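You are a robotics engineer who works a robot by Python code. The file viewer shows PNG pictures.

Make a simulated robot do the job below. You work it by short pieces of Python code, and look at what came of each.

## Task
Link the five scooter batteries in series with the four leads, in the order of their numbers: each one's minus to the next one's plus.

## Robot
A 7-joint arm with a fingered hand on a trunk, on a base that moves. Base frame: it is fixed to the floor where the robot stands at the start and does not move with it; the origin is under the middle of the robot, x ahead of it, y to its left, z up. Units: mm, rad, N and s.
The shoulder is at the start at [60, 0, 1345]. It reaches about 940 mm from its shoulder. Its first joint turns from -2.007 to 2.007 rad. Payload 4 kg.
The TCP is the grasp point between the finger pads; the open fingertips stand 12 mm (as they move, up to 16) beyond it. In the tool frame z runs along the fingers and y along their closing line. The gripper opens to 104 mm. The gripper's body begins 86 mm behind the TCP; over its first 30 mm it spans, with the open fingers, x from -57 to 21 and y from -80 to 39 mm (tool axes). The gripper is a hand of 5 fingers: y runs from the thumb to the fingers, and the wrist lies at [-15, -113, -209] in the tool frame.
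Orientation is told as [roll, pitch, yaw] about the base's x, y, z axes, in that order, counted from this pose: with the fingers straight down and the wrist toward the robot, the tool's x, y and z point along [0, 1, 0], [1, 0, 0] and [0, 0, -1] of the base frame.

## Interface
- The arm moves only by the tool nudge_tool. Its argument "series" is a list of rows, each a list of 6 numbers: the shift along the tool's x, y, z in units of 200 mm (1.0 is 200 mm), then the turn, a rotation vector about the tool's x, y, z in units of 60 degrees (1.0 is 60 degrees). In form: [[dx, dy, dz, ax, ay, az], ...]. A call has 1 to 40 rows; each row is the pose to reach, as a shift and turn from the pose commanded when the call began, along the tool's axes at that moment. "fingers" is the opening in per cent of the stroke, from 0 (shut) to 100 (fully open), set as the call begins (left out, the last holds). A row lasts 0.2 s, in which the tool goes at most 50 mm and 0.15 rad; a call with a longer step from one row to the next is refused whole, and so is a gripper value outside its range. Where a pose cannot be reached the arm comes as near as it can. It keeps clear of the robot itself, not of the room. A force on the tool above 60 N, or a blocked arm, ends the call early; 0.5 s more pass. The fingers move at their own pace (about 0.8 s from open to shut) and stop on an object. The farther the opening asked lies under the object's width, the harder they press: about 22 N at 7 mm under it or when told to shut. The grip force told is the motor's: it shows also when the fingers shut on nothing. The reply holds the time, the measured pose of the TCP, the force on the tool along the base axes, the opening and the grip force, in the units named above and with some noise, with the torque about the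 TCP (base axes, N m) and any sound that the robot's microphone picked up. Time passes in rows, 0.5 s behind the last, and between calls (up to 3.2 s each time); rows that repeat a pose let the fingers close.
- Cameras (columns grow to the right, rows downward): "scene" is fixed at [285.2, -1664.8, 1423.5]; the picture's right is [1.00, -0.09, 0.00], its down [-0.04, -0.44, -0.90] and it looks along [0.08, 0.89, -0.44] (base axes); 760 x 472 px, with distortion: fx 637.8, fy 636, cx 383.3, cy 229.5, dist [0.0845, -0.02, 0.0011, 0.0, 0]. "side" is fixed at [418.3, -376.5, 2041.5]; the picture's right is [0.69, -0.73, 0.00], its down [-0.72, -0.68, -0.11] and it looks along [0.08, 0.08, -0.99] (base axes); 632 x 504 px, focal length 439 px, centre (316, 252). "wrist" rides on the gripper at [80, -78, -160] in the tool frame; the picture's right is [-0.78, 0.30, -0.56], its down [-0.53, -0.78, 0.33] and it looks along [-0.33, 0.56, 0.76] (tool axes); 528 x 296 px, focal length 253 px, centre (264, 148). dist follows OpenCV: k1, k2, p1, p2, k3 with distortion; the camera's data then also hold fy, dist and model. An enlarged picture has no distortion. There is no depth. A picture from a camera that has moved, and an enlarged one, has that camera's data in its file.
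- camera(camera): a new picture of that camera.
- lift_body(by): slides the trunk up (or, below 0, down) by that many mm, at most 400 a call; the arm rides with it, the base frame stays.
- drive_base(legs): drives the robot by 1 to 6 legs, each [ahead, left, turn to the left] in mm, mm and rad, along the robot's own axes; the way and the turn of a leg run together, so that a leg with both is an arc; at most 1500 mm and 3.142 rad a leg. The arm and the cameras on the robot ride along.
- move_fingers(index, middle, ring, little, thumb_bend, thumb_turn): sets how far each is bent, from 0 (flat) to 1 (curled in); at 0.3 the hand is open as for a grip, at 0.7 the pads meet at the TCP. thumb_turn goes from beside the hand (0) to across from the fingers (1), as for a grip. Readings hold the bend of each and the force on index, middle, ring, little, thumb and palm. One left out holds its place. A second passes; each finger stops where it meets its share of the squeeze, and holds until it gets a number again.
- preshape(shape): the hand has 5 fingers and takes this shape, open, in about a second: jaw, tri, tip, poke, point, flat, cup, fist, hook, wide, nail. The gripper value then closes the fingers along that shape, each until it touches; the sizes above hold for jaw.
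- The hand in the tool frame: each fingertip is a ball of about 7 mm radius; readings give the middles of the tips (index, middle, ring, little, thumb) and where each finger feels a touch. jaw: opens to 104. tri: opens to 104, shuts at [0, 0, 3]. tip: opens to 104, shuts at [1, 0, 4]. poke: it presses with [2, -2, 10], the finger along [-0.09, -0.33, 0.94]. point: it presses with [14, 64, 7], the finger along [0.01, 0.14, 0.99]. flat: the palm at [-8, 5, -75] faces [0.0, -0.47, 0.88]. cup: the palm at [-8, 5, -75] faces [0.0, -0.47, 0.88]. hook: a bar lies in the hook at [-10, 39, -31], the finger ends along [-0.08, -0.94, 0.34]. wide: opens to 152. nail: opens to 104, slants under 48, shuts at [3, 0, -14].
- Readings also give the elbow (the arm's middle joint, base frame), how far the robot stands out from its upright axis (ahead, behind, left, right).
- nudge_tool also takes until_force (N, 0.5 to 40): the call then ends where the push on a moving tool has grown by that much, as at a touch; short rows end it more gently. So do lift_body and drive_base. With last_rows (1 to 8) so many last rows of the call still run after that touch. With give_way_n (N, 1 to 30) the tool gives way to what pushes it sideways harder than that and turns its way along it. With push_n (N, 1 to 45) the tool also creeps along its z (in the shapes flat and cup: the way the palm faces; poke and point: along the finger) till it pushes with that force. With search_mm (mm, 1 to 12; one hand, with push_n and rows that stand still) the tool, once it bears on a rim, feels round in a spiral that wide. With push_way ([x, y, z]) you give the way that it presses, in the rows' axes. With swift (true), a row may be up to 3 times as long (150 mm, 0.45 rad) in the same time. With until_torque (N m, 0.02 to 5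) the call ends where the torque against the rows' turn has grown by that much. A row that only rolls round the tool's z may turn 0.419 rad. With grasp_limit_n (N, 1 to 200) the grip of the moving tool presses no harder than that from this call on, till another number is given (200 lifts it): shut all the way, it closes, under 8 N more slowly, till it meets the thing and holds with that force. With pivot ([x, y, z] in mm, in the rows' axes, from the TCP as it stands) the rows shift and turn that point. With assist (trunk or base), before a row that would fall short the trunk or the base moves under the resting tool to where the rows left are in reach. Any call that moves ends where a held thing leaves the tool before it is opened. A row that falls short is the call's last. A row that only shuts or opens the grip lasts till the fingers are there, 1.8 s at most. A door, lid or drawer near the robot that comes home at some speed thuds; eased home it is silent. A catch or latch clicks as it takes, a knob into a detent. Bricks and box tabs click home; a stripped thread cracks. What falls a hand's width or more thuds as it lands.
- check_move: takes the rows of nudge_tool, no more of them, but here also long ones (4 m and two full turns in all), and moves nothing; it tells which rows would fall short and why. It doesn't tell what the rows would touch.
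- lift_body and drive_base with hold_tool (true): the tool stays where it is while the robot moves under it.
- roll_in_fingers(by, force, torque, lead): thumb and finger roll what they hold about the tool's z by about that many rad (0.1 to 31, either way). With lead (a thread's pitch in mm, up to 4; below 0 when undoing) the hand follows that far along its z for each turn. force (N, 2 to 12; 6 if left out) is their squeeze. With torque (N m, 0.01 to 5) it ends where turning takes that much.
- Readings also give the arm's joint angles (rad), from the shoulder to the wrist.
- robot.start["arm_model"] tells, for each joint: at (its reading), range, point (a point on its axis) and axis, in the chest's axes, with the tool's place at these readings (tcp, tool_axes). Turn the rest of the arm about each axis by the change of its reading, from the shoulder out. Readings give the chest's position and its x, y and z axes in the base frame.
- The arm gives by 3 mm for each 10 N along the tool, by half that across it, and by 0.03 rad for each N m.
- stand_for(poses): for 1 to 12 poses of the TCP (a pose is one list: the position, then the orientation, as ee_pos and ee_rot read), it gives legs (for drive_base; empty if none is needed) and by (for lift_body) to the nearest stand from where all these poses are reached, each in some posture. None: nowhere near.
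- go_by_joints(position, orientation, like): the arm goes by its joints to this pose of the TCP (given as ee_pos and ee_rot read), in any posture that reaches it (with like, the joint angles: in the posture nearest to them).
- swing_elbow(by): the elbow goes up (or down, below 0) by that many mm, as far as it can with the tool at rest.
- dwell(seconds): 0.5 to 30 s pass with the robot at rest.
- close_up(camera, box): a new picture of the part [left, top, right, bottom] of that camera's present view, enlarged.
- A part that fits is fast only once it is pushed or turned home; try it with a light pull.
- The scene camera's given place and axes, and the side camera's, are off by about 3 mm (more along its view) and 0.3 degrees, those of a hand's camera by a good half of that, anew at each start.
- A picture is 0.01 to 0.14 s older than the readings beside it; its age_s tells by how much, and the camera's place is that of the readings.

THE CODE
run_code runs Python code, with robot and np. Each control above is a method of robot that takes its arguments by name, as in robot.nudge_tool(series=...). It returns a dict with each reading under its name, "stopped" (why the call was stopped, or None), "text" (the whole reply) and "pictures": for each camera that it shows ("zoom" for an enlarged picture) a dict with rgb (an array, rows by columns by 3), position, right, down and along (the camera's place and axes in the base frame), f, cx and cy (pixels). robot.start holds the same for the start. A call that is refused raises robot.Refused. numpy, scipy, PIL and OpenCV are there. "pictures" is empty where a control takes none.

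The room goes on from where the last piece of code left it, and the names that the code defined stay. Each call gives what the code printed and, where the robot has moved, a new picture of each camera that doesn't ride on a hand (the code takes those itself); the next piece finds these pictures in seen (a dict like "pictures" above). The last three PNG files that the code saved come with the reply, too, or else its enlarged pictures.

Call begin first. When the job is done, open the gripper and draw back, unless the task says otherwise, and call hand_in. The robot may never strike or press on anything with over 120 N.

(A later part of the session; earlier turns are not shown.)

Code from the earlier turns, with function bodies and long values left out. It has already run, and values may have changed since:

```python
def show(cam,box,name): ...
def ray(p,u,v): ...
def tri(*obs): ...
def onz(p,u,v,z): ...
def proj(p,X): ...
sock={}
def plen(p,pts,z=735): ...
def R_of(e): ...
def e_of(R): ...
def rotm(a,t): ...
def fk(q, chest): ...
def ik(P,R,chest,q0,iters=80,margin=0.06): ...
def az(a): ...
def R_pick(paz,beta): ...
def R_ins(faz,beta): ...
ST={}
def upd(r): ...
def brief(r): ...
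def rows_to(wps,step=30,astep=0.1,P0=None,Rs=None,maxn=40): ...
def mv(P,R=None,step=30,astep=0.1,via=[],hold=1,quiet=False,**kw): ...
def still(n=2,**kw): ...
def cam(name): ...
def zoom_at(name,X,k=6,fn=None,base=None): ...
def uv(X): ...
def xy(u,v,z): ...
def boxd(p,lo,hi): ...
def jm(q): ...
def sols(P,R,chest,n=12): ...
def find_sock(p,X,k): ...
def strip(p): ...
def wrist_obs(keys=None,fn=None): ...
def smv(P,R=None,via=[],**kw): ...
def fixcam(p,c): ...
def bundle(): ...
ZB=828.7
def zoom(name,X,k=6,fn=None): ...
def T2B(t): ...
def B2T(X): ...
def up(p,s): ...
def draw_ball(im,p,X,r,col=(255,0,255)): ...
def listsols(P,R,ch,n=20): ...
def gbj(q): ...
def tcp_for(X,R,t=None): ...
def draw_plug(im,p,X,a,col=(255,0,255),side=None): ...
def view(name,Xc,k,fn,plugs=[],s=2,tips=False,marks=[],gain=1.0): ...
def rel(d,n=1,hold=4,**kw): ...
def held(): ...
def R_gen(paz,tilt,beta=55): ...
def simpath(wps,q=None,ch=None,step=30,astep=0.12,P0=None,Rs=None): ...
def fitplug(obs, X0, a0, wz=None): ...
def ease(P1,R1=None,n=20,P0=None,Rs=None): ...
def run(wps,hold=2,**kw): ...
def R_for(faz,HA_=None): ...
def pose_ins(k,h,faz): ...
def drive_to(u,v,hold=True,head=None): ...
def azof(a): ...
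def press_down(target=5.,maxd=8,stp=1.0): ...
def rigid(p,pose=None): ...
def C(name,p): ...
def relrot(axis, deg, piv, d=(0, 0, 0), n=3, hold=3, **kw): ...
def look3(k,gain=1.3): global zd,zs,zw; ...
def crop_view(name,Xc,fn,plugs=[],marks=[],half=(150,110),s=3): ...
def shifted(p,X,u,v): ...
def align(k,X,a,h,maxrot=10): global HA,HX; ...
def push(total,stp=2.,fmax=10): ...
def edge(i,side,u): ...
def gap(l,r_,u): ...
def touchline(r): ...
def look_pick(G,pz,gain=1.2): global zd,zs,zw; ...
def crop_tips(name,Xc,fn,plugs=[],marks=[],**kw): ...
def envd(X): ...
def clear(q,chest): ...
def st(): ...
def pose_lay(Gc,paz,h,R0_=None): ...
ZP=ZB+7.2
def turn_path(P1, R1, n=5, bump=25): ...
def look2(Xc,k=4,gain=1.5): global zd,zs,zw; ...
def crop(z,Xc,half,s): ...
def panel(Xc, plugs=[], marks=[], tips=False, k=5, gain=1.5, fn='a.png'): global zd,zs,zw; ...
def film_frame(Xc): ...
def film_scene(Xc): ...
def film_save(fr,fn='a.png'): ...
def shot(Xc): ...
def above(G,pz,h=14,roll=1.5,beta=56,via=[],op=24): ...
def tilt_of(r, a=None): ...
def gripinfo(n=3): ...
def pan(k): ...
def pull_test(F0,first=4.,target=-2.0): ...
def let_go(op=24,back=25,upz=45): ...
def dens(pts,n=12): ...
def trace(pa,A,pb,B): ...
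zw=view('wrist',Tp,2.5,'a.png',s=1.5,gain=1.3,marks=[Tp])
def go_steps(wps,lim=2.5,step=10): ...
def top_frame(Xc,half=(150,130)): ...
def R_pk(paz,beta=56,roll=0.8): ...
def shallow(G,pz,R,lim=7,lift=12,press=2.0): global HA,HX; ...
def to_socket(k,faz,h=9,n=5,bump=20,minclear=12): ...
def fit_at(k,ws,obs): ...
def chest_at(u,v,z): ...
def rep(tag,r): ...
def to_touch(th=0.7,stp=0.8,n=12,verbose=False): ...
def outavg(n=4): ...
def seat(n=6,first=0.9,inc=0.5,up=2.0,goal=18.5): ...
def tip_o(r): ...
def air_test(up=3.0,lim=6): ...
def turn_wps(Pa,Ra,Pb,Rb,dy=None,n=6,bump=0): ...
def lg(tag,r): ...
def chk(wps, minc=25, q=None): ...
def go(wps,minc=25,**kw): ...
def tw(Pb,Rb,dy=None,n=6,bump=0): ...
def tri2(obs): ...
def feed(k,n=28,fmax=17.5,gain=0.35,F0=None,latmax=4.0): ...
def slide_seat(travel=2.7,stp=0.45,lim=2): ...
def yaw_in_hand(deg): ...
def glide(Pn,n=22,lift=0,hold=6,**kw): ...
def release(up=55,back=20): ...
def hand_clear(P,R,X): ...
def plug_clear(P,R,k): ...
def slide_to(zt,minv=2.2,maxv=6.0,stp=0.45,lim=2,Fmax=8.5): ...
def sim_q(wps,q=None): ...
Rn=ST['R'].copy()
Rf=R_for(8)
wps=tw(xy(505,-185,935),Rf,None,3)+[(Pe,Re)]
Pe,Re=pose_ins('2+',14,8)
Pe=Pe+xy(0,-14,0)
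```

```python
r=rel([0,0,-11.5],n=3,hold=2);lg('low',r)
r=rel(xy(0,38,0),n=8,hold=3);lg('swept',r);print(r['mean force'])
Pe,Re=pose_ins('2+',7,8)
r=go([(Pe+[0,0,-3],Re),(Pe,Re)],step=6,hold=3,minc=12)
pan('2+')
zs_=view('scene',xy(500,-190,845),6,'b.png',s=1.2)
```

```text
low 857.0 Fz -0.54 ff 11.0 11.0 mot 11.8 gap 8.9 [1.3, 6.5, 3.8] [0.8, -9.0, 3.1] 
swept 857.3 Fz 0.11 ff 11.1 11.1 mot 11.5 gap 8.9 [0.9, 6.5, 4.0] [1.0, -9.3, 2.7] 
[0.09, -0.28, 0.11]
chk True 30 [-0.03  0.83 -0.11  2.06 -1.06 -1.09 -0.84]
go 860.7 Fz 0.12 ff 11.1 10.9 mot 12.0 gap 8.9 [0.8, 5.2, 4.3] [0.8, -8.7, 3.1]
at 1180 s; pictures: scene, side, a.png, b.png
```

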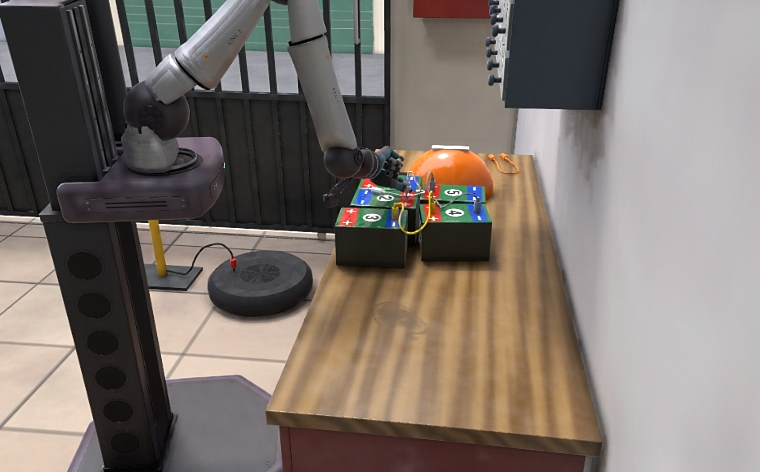

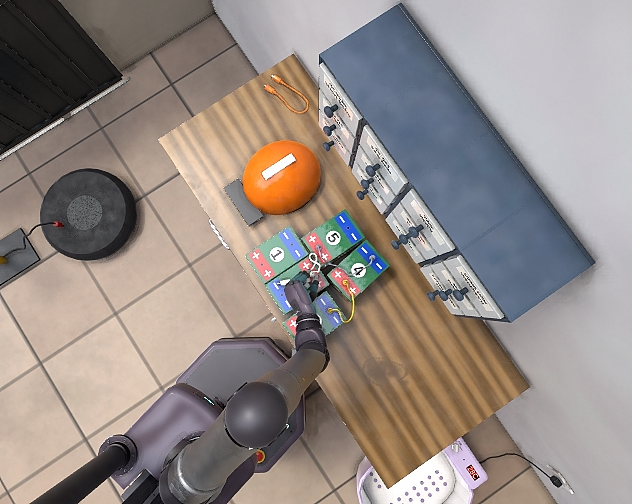

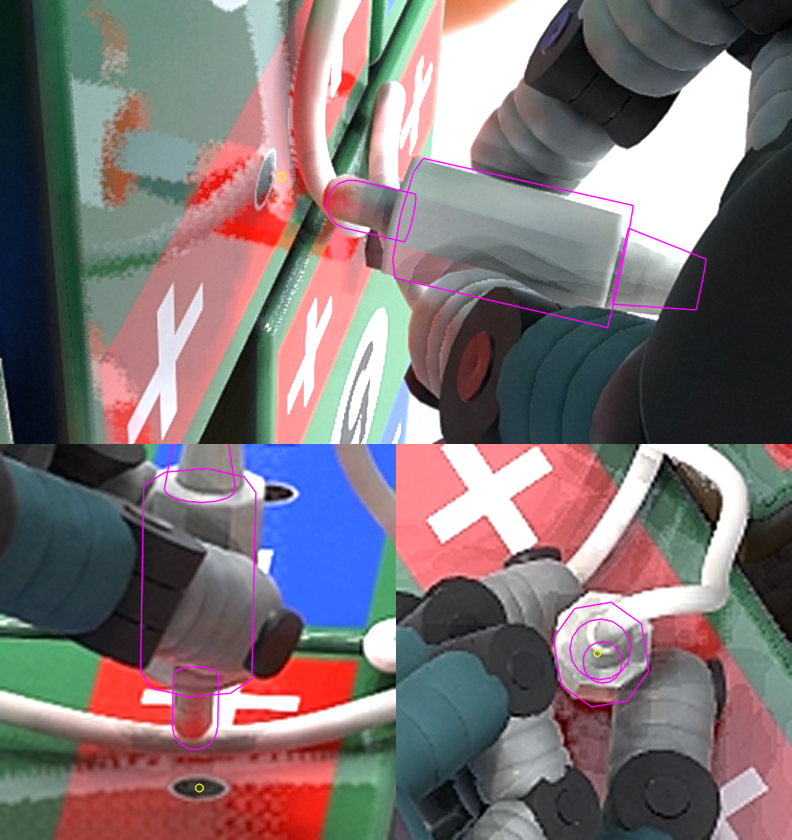

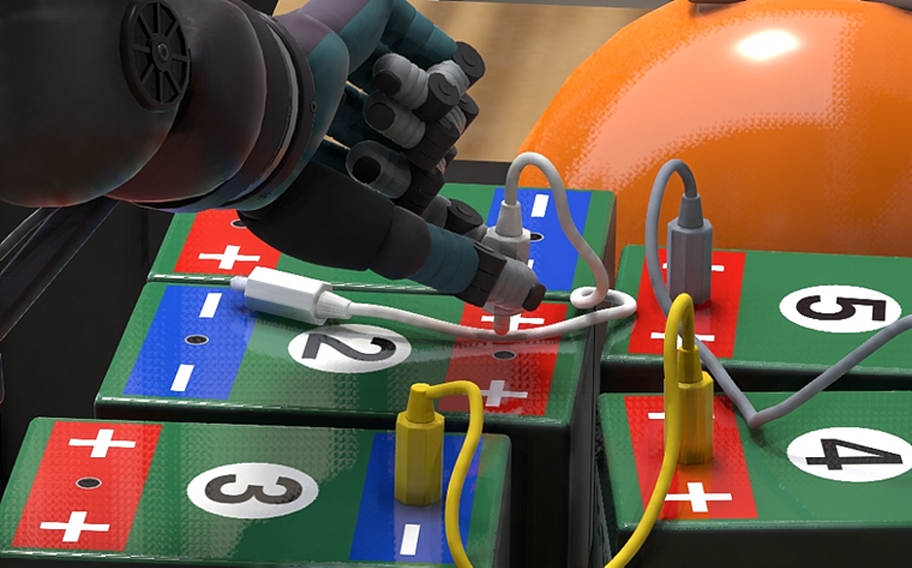

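```python
r=rel(xy(0,-4,0)+[0,0,-5.0],n=2,hold=1);lg('low',r)
r=rel(xy(-6,62,0),n=12,hold=3);lg('swept',r);print(r['mean force'])
zs_=view('scene',xy(500,-170,845),6,'c.png',s=1.0)
Pe,Re=pose_ins('2+',7,13)
r=go([(Pe+[0,0,-2],Re),(Pe,Re)],step=7,hold=3,minc=12);print(plug_clear(*pose_ins('2+',-11,13),'3-'))
pan('2+')
zs_=view('scene',xy(500,-190,845),6,'b.png',s=1.0)
```

```text
low 856.9 Fz 0 ff 11.0 11.0 mot 11.7 gap 8.9 [1.0, 6.3, 4.7] [0.9, -8.8, 2.9] 
swept 857.6 Fz 0.08 ff 11.0 10.9 mot 12.4 gap 8.9 [1.1, 6.0, 4.2] [1.1, -9.2, 3.6] 
[0.22, 0.17, 0.08]
chk True 30 [-0.01  0.85 -0.12  2.01 -1.19 -1.11 -0.8 ]
go 860.9 Fz -0.21 ff 11.0 11.0 mot 11.8 gap 8.9 [1.5, 6.2, 3.4] [1.0, -9.1, 3.5] 
16.558646492550814
at 1187 s; pictures: scene, side, c.png, a.png, b.png
```

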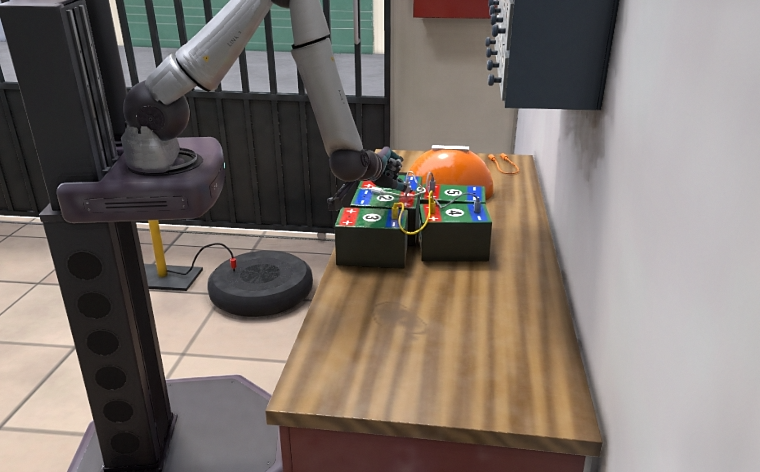

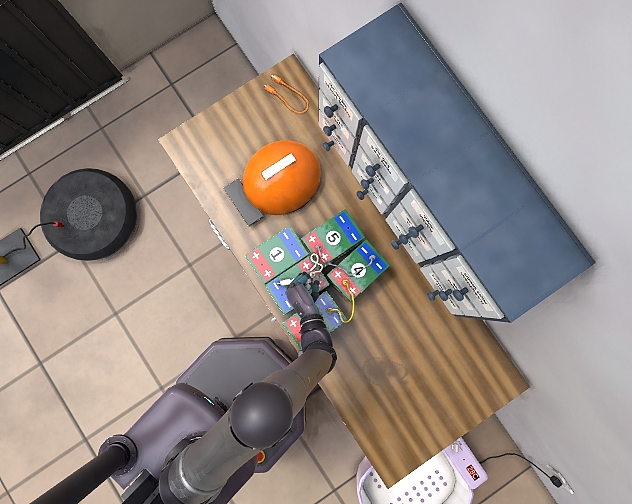

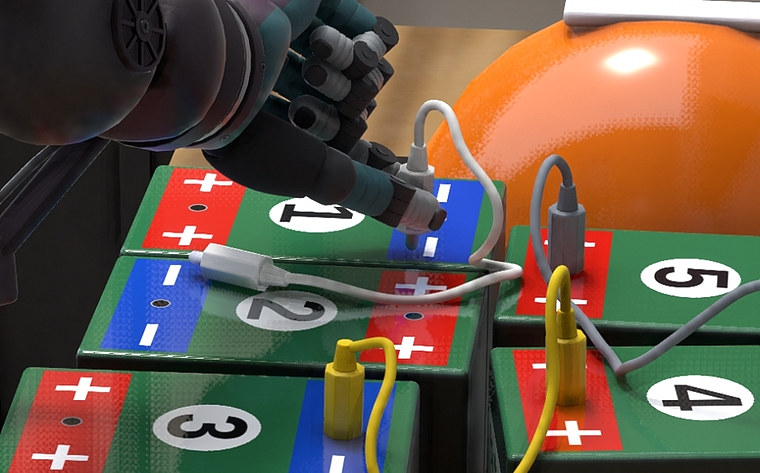

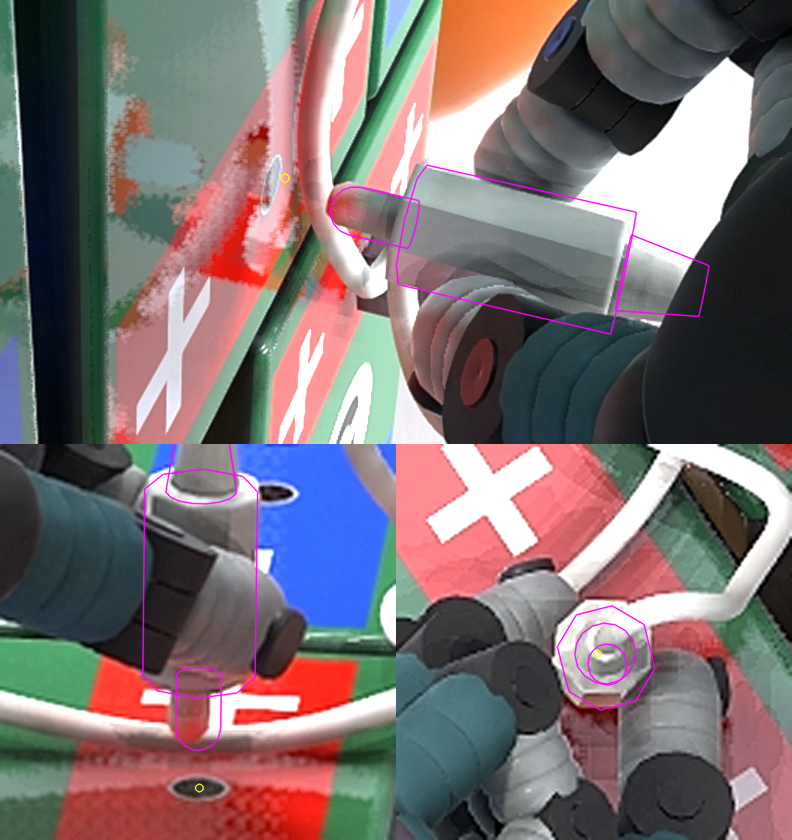

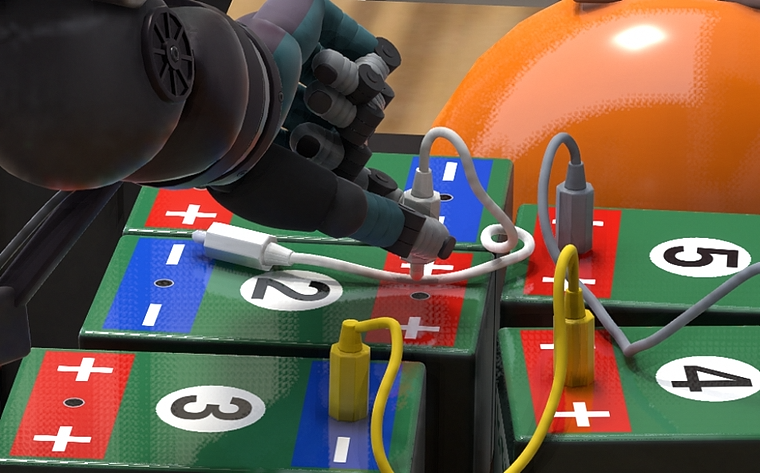

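```python
r=rel(xy(0,-12,0)+[0,0,-4.5],n=3,hold=2)
r=to_touch(th=0.5,stp=0.7);lg('touch',r)
r=rel([0,0,1.0],hold=1)
r=rel(xy(0,42,0),n=10,hold=3,until_force=2.5);lg('swept',r);print(r.get('mean force'),uv(ST['P']))
Pe,Re=pose_ins('2+',7,13)
r=go([(ST['P']+xy(0,-10,0)+[0,0,3],Re),(Pe,Re)],step=7,hold=3,minc=12)
pan('2+')
zs_=view('scene',xy(500,-190,845),6,'b.png',s=1.0)
```

```text
touch 851.8 Fz 0.79 ff 11.2 11.1 mot 11.7 gap 9.3 [1.3, 7.3, 3.9] [0.3, -7.7, 2.7] 
swept 853.7 Fz 0.13 ff 11.1 11.1 mot 11.3 gap 9.7 [0.2, 6.2, 3.5] [0.4, -9.5, 2.9] 
[0.1, -0.07, 0.13] [ 513.85 -180.53  853.7 ]
chk True 27 [-0.01  0.85 -0.12  2.01 -1.19 -1.11 -0.8 ]
go 861.0 Fz 0.15 ff 10.8 10.8 mot 12.1 gap 9.7 [1.9, 5.7, 3.6] [1.3, -9.5, 2.7]
at 1199 s; pictures: scene, side, a.png, b.png
```

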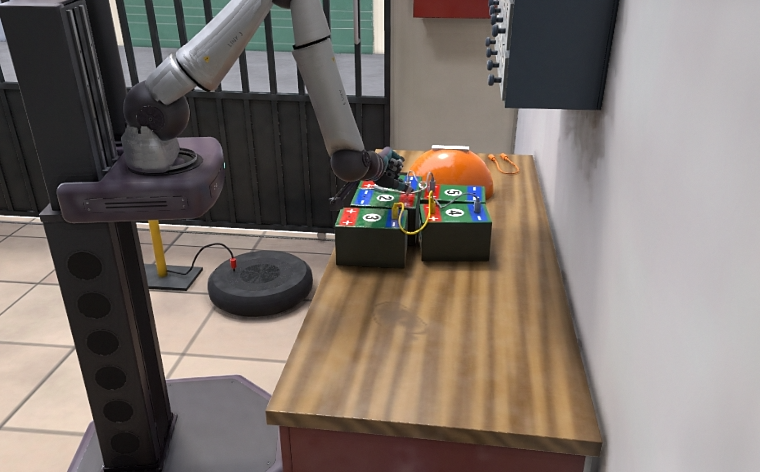

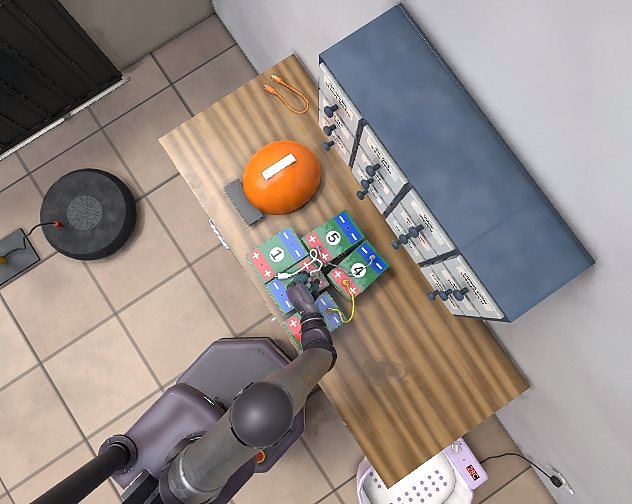

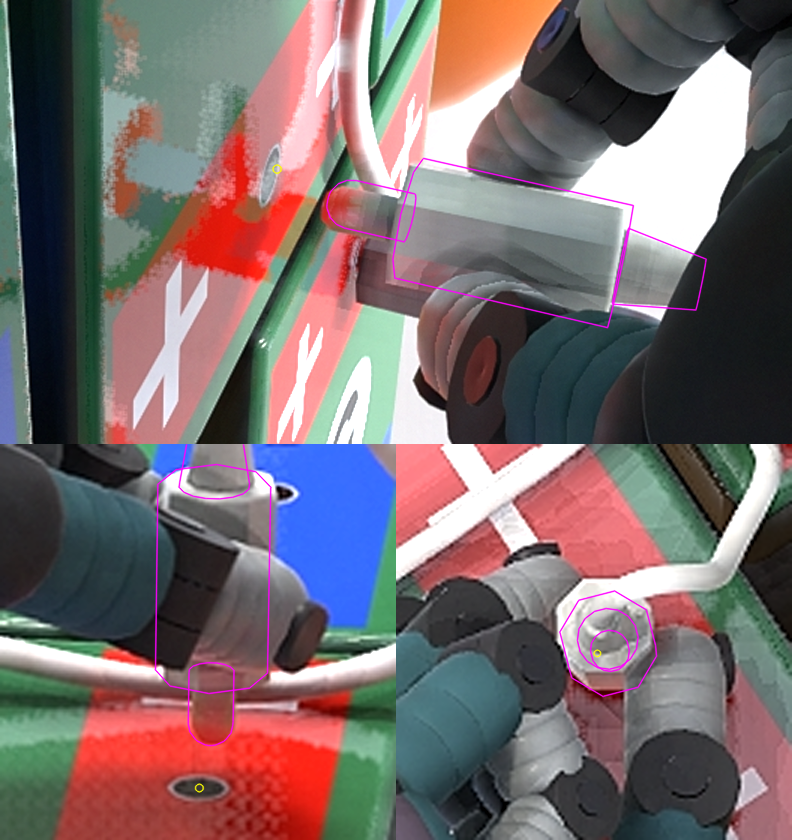

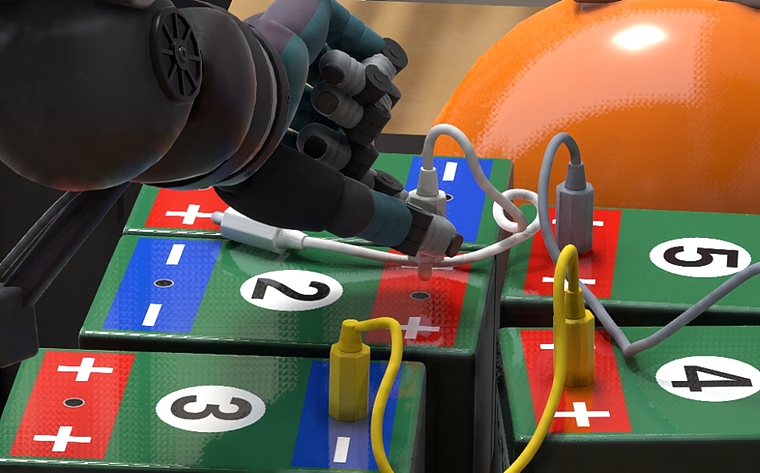

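```python
X,a=fit_at('2+',(270,176),[('w',344,208,20),('w',617,263,-12.7),('s',211,721,20),('s',218,490,-12.7),('d',605,628,-12.7)])
r=align('2+',X,a,2.5);lg('al',r)
panel(sock['2+']+[0,0,15],[held()],[sock['2+']],k=4.5,gain=1.2)
```

```text
res [-0.1 -0.2 -0.6  0.4  0.1  0.2 -0.1 -0.9 -0.2  0.1]
axis [-0.01 -0.02 -1.  ] tip-sock [ 1.39 -0.97  6.38]
pos [457.4, -316.5, 856.3] rot [-0.992, -0.084, 1.796] F [0.11, 0.04, 0.19] gap 10.2 ff 12.0 stop None
   | touch: [[1.5, 6.6, 3.8], -, -, -, [1.1, -7.8, 3.0]]
[11.3, 0.0, 0.0, 0.0, 11.2, 0.0]
al 856.3 Fz 0.19 ff 11.3 11.2 mot 12.0 gap 10.2 [1.5, 6.6, 3.8] [1.1, -7.8, 3.0]
at 1201 s; pictures: scene, side, a.png
```

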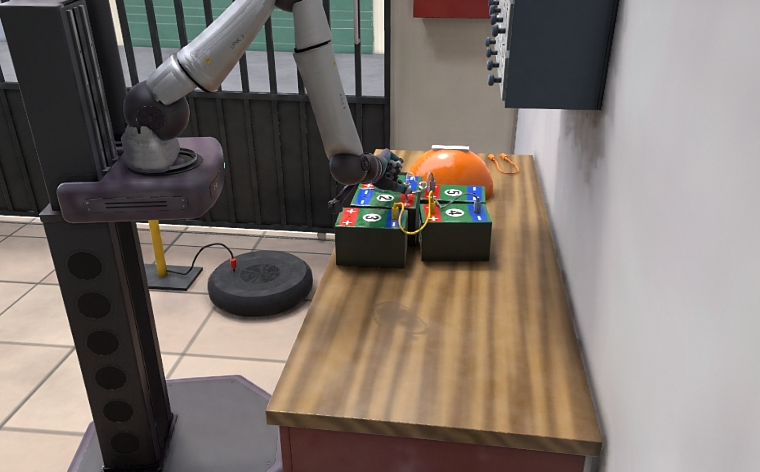

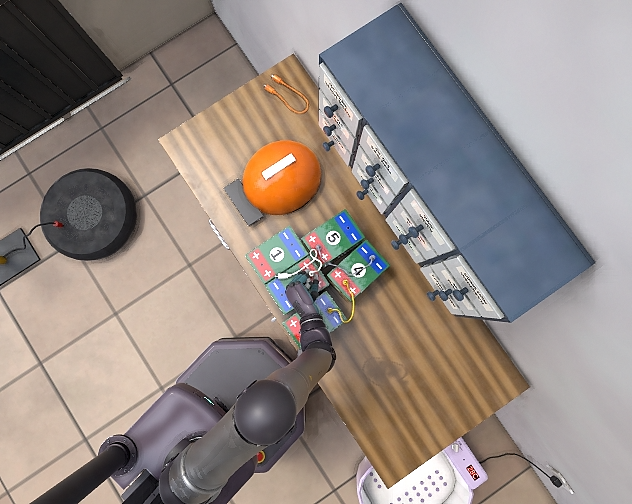

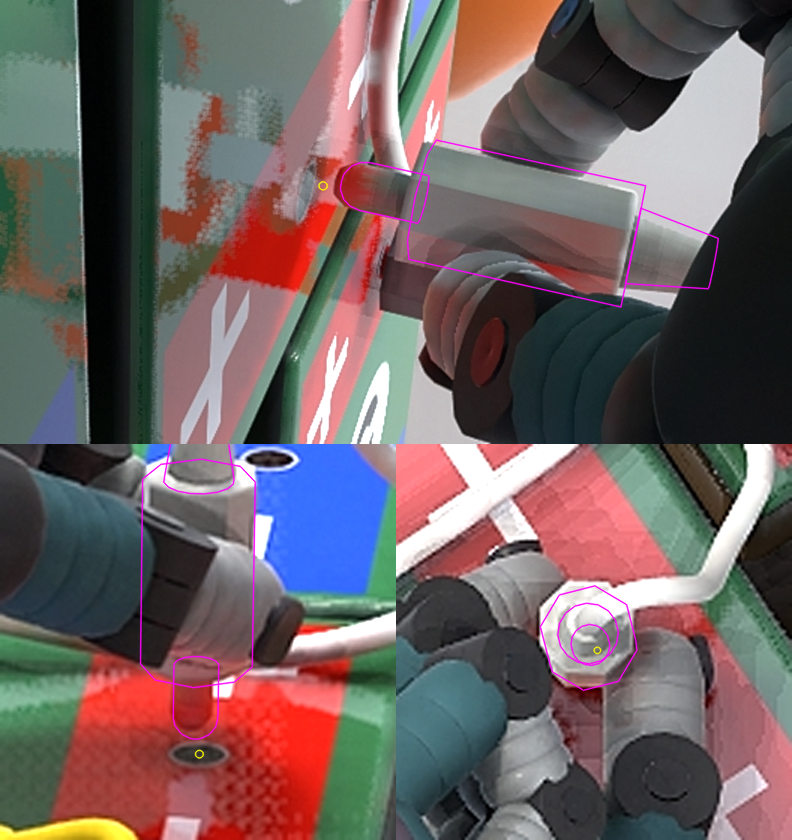

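```python
X,a=fit_at('2+',(307,191),[('w',358,186,20),('w',627,243,-12.7),('s',193,714,20),('s',198,478,-12.7),('d',587,630,-12.7)])
d=sock['2+']+[0,0,1.2]-(X+a*23);print(d)
r=rel(d,n=1,hold=2);lg('al',r)
assert min(r['finger forces'][0],r['finger forces'][4])>10.3
F0,ok=feed('2+');print(ok)
panel(sock['2+']+[0,0,15],[],[sock['2+']],k=4.5,gain=1.2)
```

```text
res [-0.5  0.1 -0.5  0.5 -0.1 -0.4 -0.1 -0.5 -0.4  0. ]
axis [-0.01  0.   -1.  ] tip-sock [-0.71  1.62  2.32]
[ 0.71 -1.62 -1.12]
al 854.9 Fz -0.25 ff 11.3 11.3 mot 11.5 gap 10.6 [1.5, 6.2, 3.8] [1.6, -7.5, 3.2] 
[ 0.   0.  -0.8] 855.1 F [-0.2 -0.3  0.2] 20.7 20.7 [[0.4, 6.5, 4.0], [0.8, -8.3, 3.0]]
[ 0.   0.  -1.6] 852.4 F [ 0.2 -0.6  0.1] 20.8 20.8 [[0.8, 6.7, 4.4], [1.6, -8.6, 2.4]]
[ 0.1 -0.2 -2.4] 852.2 F [ 0.2 -0.5  0.3] 21.2 21.2 [[0.7, 7.5, 4.2], [-0.2, -8.3, 3.1]]
[ 0.2 -0.4 -3.2] 852.5 F [-0.6  0.5  1.1] 21.5 21.2 [[0.7, 7.3, 4.2], [0.7, -8.3, 2.4]]
[-0.  -0.2 -4. ] 852.0 F [-0.4  0.5  1.5] 21.7 21.0 [[1.2, 7.3, 3.8], [-0.4, -8.5, 1.4]]
[-0.2  0.  -4.8] 851.8 F [-0.3  0.1  1.8] 21.3 21.1 [[1.8, 6.5, 4.1], [-0.5, -7.2, 1.8]]
[-0.2  0.  -5.6] 851.6 F [0.1 0.2 2.9] 20.6 20.3 [[0.3, 7.1, 4.0], [-0.1, -8.0, 3.2]]
[-0.2  0.  -6.4] 850.5 F [ 0.2 -0.3  3.8] 20.4 20.7 [[0.8, 6.7, 3.6], [0.1, -7.8, 2.8]]
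[-0.2  0.  -7.6] 849.2 F [ 0.1 -0.4  4.4] 20.5 20.8 [[1.1, 8.1, 3.8], [-0.7, -8.1, 2.8]]
[-0.2  0.  -8.8] 848.6 F [-0.  -0.2  5.8] 20.8 20.6 [[0.6, 6.9, 4.7], [0.0, -7.6, 3.2]]
[ -0.2   0.  -10. ] 847.9 F [-0.4  0.1  7.3] 20.3 21.0 [[1.2, 7.3, 4.8], [-0.4, -8.5, 3.4]]
[ -0.2   0.  -11.2] 848.1 F [-0.4 -0.2  9.4] 20.7 20.7 [[1.1, 6.8, 4.1], [-0.4, -7.9, 3.2]]
[ -0.2   0.  -12.4] 847.6 F [-0.2 -0.2 10.3] 20.8 20.8 [[0.9, 6.5, 3.9], [0.0, -8.8, 3.6]]
[ -0.2   0.  -13.6] 845.2 F [-0.9  0.2 12.6] 20.8 20.7 [[0.6, 6.7, 3.9], [0.1, -8.2, 3.2]]
[ -0.5   0.1 -14.8] 843.4 F [-0.2 -1.1 11.5] 20.3 21.3 [[1.7, 6.8, 4.0], [0.5, -7.8, 3.2]]
[ -0.6  -0.3 -16. ] 842.4 F [-0.3 -0.4 10.4] 20.7 20.8 [[0.9, 6.7, 4.2], [-0.2, -7.7, 3.8]] heard: snap
[ -0.6  -0.3 -17.2] 842.0 F [-0.6 -0.1 12.1] 21.0 20.5 [[0.9, 7.0, 4.7], [-0.1, -8.8, 2.9]]
[ -0.8  -0.3 -18.4] 841.9 F [-0.2  0.  12.9] 21.0 20.6 [[0.2, 7.1, 3.6], [-0.5, -8.7, 3.5]]
True
at 1219 s; pictures: scene, side, a.png
```

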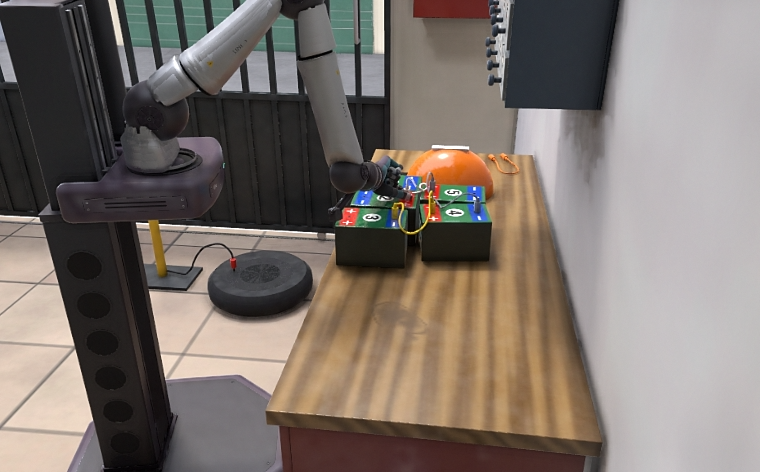

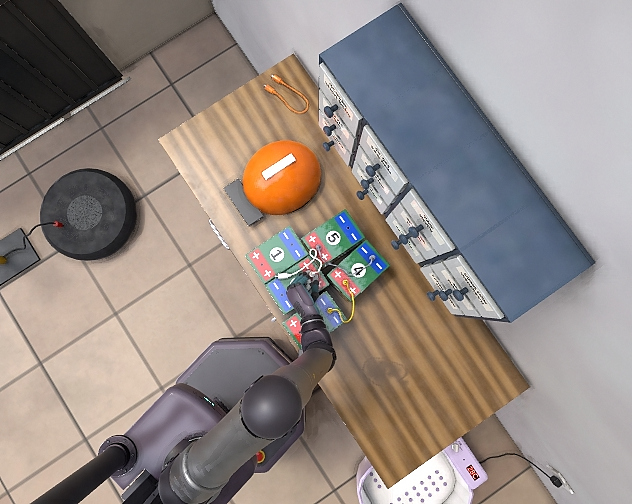

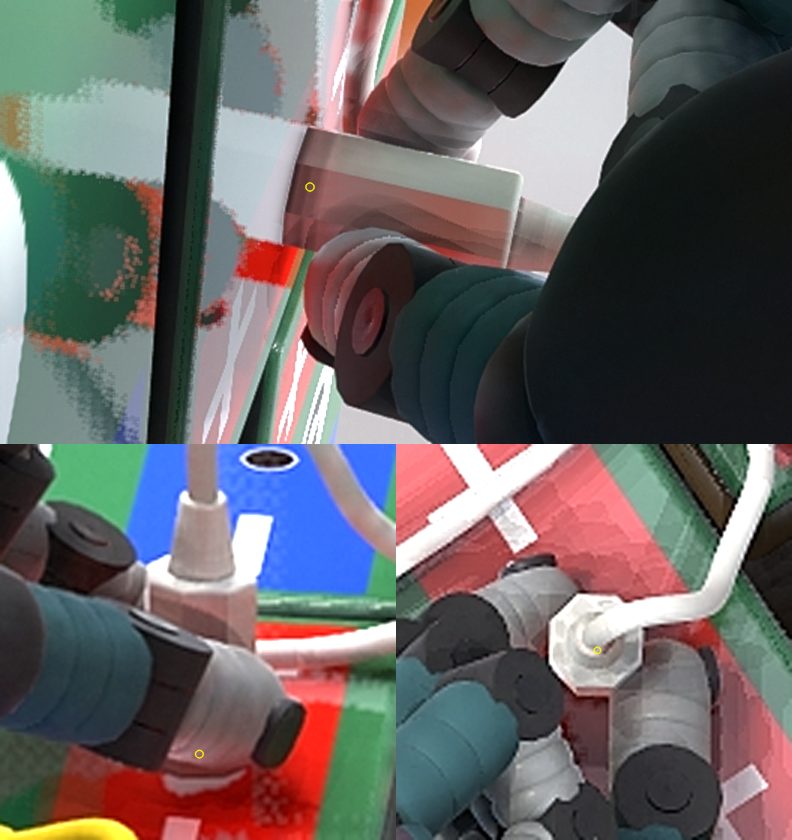

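```python
pull_test(F0)
release(70,15)
r=go(tw(xy(450,-300,960),R_for(-5),None,2))
zs=view('scene',xy(490,-180,840),5,'b.png',s=1.3)
zd=view('side',xy(490,-180,ZB),5,'c.png',s=1.5)
```

```text
pull [0.27 0.92 7.09] []
pull [0.65 0.99 3.82] []
pull [0.96 1.3  1.76] []
pull [ 1.04  1.42 -1.56] []
pull [ 0.61  0.42 -3.23] []
free 913.9 Fz 0 ff 0.0 0.0 mot 0.1 gap 25.9 None None 
chk True 99 [ 0.07  0.39 -0.21  2.44 -1.08 -1.07 -0.78]
go 961.0 Fz 0.48 ff 0.0 0.1 mot 0.1 gap 25.9 None None
at 1230 s; pictures: scene, side, b.png, c.png
```

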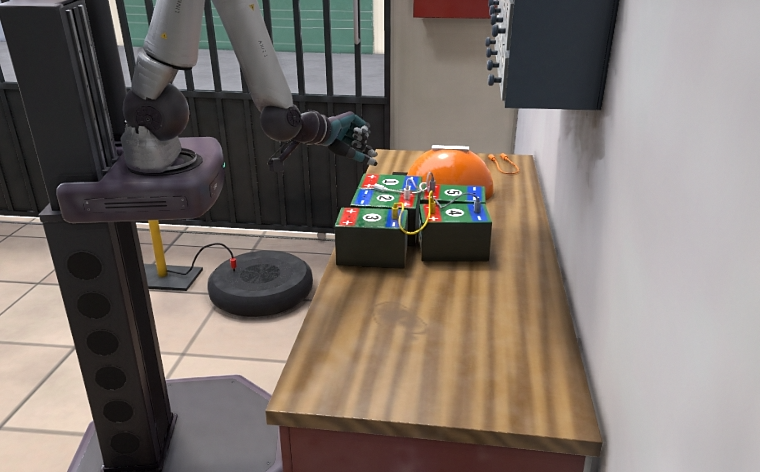

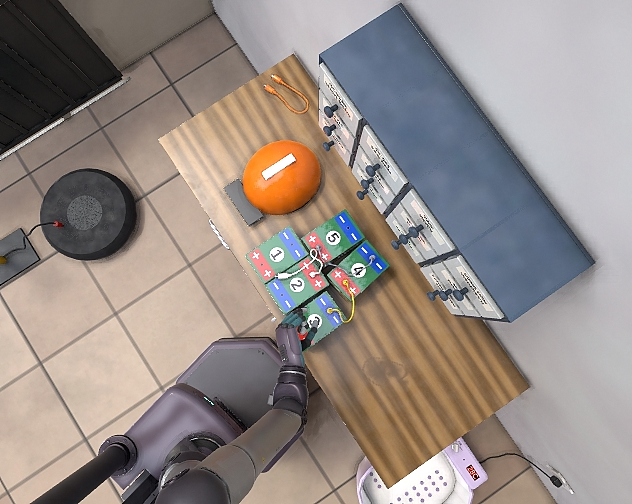

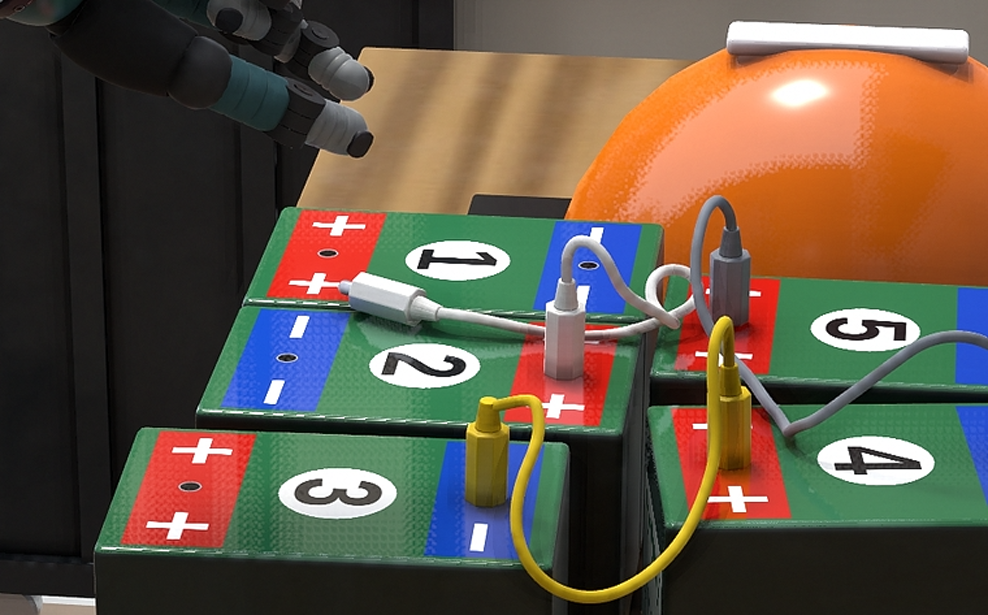

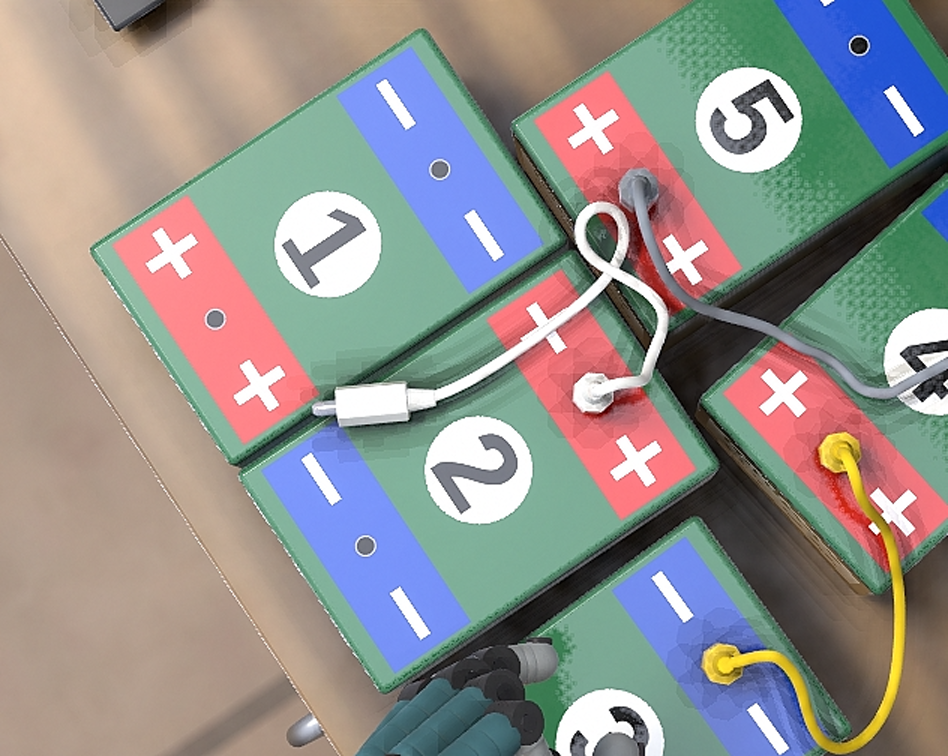

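```python
import datetime, inspect
G0=xy(445,-165,ZP)
panel(G0,[(G0,az(140))],tips=False)
```

```text
at 1230 s; pictures: a.png
```

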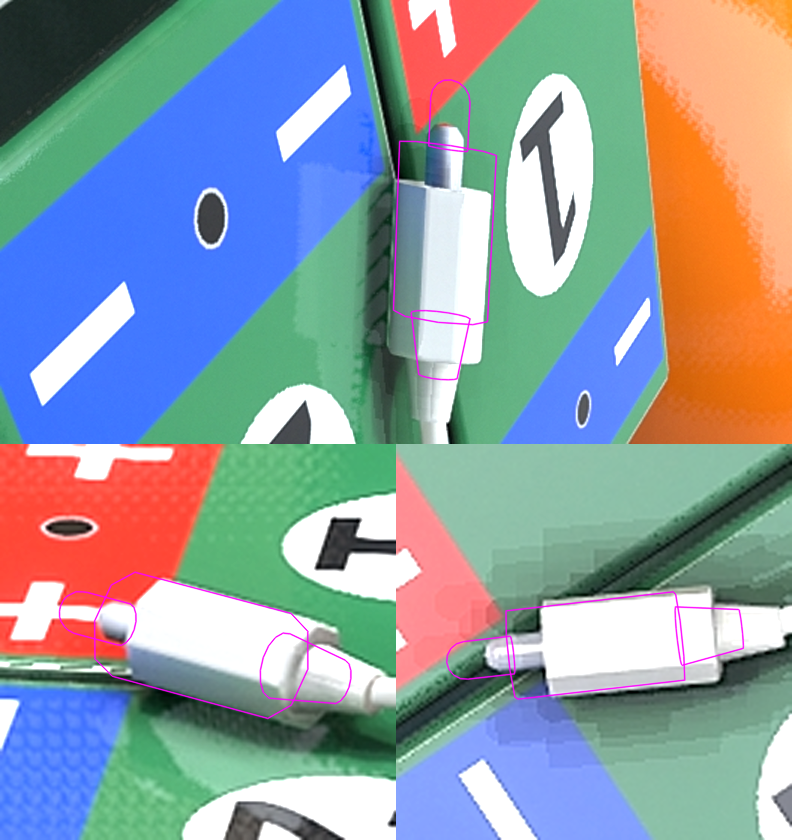

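```python
import dis
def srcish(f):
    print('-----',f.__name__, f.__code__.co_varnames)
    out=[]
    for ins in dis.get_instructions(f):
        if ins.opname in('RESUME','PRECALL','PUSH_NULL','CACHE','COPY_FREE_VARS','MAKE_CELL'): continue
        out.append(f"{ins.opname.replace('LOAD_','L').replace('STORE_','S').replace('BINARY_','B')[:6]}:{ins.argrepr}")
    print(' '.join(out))
for nm in ['fit_at','fitplug']:
    f=globals()[nm]; srcish(f)
    for c in f.__code__.co_consts:
        if hasattr(c,'co_code'):
            print('   inner',c.co_name)
            print(' '.join(f"{i.opname.replace('LOAD_','L').replace('STORE_','S').replace('BINARY_','B')[:6]}:{i.argrepr}" for i in dis.get_instructions(c) if i.opname not in('RESUME','PRECALL','PUSH_NULL','CACHE')))
srcish(panel)
```

```text
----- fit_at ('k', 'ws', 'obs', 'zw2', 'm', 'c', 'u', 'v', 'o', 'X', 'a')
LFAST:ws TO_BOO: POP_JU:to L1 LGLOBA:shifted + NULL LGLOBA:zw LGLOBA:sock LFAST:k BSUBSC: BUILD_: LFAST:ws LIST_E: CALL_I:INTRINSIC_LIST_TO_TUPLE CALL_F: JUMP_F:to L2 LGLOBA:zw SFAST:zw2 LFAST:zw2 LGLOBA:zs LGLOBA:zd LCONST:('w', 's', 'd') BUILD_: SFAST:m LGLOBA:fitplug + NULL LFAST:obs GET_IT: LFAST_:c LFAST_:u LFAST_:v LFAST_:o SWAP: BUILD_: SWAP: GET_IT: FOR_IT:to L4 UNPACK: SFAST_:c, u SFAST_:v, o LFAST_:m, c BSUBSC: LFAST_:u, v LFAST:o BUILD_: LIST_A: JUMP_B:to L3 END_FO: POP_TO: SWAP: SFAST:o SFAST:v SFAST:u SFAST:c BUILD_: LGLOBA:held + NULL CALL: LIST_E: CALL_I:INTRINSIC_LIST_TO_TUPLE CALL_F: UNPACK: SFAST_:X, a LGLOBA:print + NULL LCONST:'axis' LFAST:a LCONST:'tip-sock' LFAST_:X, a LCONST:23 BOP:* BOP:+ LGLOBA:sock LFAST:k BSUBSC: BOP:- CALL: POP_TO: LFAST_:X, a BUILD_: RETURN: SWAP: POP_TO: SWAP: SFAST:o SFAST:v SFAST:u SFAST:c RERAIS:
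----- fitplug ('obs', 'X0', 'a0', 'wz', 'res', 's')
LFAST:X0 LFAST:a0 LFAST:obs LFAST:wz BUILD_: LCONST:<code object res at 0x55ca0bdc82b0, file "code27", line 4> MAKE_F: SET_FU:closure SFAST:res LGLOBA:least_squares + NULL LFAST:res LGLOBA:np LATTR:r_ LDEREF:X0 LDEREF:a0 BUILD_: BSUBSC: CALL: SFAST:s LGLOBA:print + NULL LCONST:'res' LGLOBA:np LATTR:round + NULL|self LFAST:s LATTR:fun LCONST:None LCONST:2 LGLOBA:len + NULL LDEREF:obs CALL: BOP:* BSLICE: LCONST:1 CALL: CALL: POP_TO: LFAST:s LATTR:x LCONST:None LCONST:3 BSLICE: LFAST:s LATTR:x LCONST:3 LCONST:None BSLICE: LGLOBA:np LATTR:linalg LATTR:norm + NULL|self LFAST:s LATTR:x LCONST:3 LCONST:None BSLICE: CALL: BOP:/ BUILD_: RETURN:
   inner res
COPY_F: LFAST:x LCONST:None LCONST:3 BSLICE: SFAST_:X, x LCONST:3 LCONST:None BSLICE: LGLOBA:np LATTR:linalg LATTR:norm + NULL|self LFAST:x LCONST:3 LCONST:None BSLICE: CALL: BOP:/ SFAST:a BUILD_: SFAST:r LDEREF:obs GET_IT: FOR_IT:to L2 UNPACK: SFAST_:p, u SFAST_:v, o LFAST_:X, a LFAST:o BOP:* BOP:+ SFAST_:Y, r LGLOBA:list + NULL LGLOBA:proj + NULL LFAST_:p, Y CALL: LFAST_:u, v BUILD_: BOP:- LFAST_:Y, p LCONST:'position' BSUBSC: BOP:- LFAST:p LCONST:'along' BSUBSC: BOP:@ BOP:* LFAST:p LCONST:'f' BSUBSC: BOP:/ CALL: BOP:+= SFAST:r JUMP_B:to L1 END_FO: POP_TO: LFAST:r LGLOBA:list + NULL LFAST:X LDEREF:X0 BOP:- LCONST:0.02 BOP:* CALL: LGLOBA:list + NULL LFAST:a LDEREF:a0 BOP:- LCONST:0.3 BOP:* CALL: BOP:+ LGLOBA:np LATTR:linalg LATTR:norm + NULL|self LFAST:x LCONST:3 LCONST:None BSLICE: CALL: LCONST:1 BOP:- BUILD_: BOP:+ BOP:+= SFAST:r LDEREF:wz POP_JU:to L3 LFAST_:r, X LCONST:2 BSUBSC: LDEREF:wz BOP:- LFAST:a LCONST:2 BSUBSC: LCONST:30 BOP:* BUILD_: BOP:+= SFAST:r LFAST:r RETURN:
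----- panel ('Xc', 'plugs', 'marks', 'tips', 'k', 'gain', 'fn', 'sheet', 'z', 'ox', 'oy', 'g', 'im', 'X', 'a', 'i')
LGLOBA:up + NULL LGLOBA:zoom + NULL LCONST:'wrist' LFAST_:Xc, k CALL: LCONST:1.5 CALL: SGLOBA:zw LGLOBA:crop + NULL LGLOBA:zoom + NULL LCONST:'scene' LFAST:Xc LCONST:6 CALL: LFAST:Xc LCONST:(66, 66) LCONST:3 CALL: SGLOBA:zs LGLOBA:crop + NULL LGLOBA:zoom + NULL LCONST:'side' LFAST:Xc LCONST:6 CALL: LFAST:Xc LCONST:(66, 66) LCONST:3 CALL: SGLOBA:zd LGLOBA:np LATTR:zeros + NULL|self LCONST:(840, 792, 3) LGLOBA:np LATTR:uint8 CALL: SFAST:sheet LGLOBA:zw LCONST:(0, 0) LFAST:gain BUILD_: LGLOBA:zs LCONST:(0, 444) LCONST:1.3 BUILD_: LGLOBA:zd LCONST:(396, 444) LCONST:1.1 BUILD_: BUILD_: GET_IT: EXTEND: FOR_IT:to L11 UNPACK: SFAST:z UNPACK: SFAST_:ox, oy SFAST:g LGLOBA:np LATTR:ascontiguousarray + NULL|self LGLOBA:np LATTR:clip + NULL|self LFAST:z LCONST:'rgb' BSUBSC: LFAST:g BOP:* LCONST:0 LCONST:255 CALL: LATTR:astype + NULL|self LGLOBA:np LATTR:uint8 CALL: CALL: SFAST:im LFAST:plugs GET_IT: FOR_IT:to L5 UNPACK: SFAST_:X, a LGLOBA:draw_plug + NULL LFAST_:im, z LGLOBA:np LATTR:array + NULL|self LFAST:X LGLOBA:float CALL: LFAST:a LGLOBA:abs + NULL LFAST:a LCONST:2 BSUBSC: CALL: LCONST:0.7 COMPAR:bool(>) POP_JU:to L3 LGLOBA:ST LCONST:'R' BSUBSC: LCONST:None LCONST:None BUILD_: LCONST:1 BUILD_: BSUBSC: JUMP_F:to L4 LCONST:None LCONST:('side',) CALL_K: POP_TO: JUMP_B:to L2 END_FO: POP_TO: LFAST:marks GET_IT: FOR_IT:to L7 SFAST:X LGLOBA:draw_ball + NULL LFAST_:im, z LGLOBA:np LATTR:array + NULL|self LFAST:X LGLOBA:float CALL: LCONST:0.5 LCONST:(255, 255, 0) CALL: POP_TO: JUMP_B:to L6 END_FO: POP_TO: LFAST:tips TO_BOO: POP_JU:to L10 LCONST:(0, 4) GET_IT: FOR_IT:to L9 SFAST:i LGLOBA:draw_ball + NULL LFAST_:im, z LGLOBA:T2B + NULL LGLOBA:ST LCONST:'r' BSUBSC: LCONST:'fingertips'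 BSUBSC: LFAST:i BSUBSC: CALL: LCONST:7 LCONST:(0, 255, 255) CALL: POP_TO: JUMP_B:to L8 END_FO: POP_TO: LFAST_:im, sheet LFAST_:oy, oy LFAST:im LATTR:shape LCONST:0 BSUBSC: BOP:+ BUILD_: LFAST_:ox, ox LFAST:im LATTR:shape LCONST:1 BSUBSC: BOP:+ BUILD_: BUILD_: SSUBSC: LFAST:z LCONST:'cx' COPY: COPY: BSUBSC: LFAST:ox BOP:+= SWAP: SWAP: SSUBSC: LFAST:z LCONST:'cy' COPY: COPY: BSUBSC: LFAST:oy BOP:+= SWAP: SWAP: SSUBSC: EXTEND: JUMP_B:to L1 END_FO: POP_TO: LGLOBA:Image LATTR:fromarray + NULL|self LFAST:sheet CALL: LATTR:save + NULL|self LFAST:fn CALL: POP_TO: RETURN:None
at 1230 s; pictures: none, as the robot has not moved
```

```python
X,a=fitplug([(zs,107,620,22.5),(zs,374,691,-22),(zd,487,657,22.5),(zd,782,626,-22)],G0,az(140),wz=ZP)
print(X,uv(X),a,azof(a))
X2,a2=fitplug([(zw,444,126,22.5),(zw,432,421,-22),(zs,107,620,22.5),(zs,374,691,-22),(zd,487,657,22.5),(zd,782,626,-22)],G0,az(140),wz=ZP)
print(X2,uv(X2),a2,azof(a2))
GW=X.copy(); pzw=azof(a)
for beta in (56,65,75,90):
    R=R_pk(pzw,beta,0.8)
    P=tcp_for(GW,R)
    print(beta,P,[round(plug_clear(P,R,k),1) for k in ('2+','5+','4+','3-')])
    try:
        q=sim_q(tw(P+[0,0,30],R)); print(q)
    except Exception as e: print('err',e)
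view('scene',xy(520,-200,830),2.2,'b.png')
view('side',xy(520,-200,830),3,'c.png')
```

```text
res [-0.4 -0.2  0.1  0.1  0.4 -0.2 -0.2  0. ]
[ 403.39 -261.75  835.86] [ 450.51 -167.93  835.86] [-0.76  0.65 -0.  ] 139.22019658656964
res [ 0.5  0.1  0.4 -0.9 -0.3  0.1  0.1  0.3  0.7 -0.1  0.1  0.3]
[ 403.45 -262.08  835.74] [ 450.64 -168.24  835.74] [-0.76  0.65 -0.01] 139.11637594344353
56 [ 405.12 -263.2   838.68] [np.float64(33.5), np.float64(58.5), np.float64(82.9), np.float64(74.1)]
(True, 89, np.float64(0.55), array([-0.1 ,  0.84, -0.11,  1.68, -1.94, -1.02,  1.62]))
65 [ 404.77 -262.89  839.  ] [np.float64(46.1), np.float64(70.7), np.float64(103.1), np.float64(89.8)]
(True, 101, np.float64(0.5), array([-0.13,  0.76, -0.1 ,  1.76, -1.92, -0.86,  1.54]))
75 [ 404.34 -262.51  839.26] [np.float64(59.7), np.float64(84.3), np.float64(124.5), np.float64(101.5)]
(True, 111, np.float64(0.43), array([-0.15,  0.68, -0.05,  1.85, -1.9 , -0.66,  1.44]))
90 [ 403.65 -261.91  839.46] [np.float64(62.6), np.float64(93.9), np.float64(149.8), np.float64(117.0)]
(True, 119, np.float64(0.21), array([-0.05,  0.6 ,  0.2 ,  1.97, -1.8 , -0.27,  1.2 ]))
at 1230 s; pictures: b.png, c.png
```

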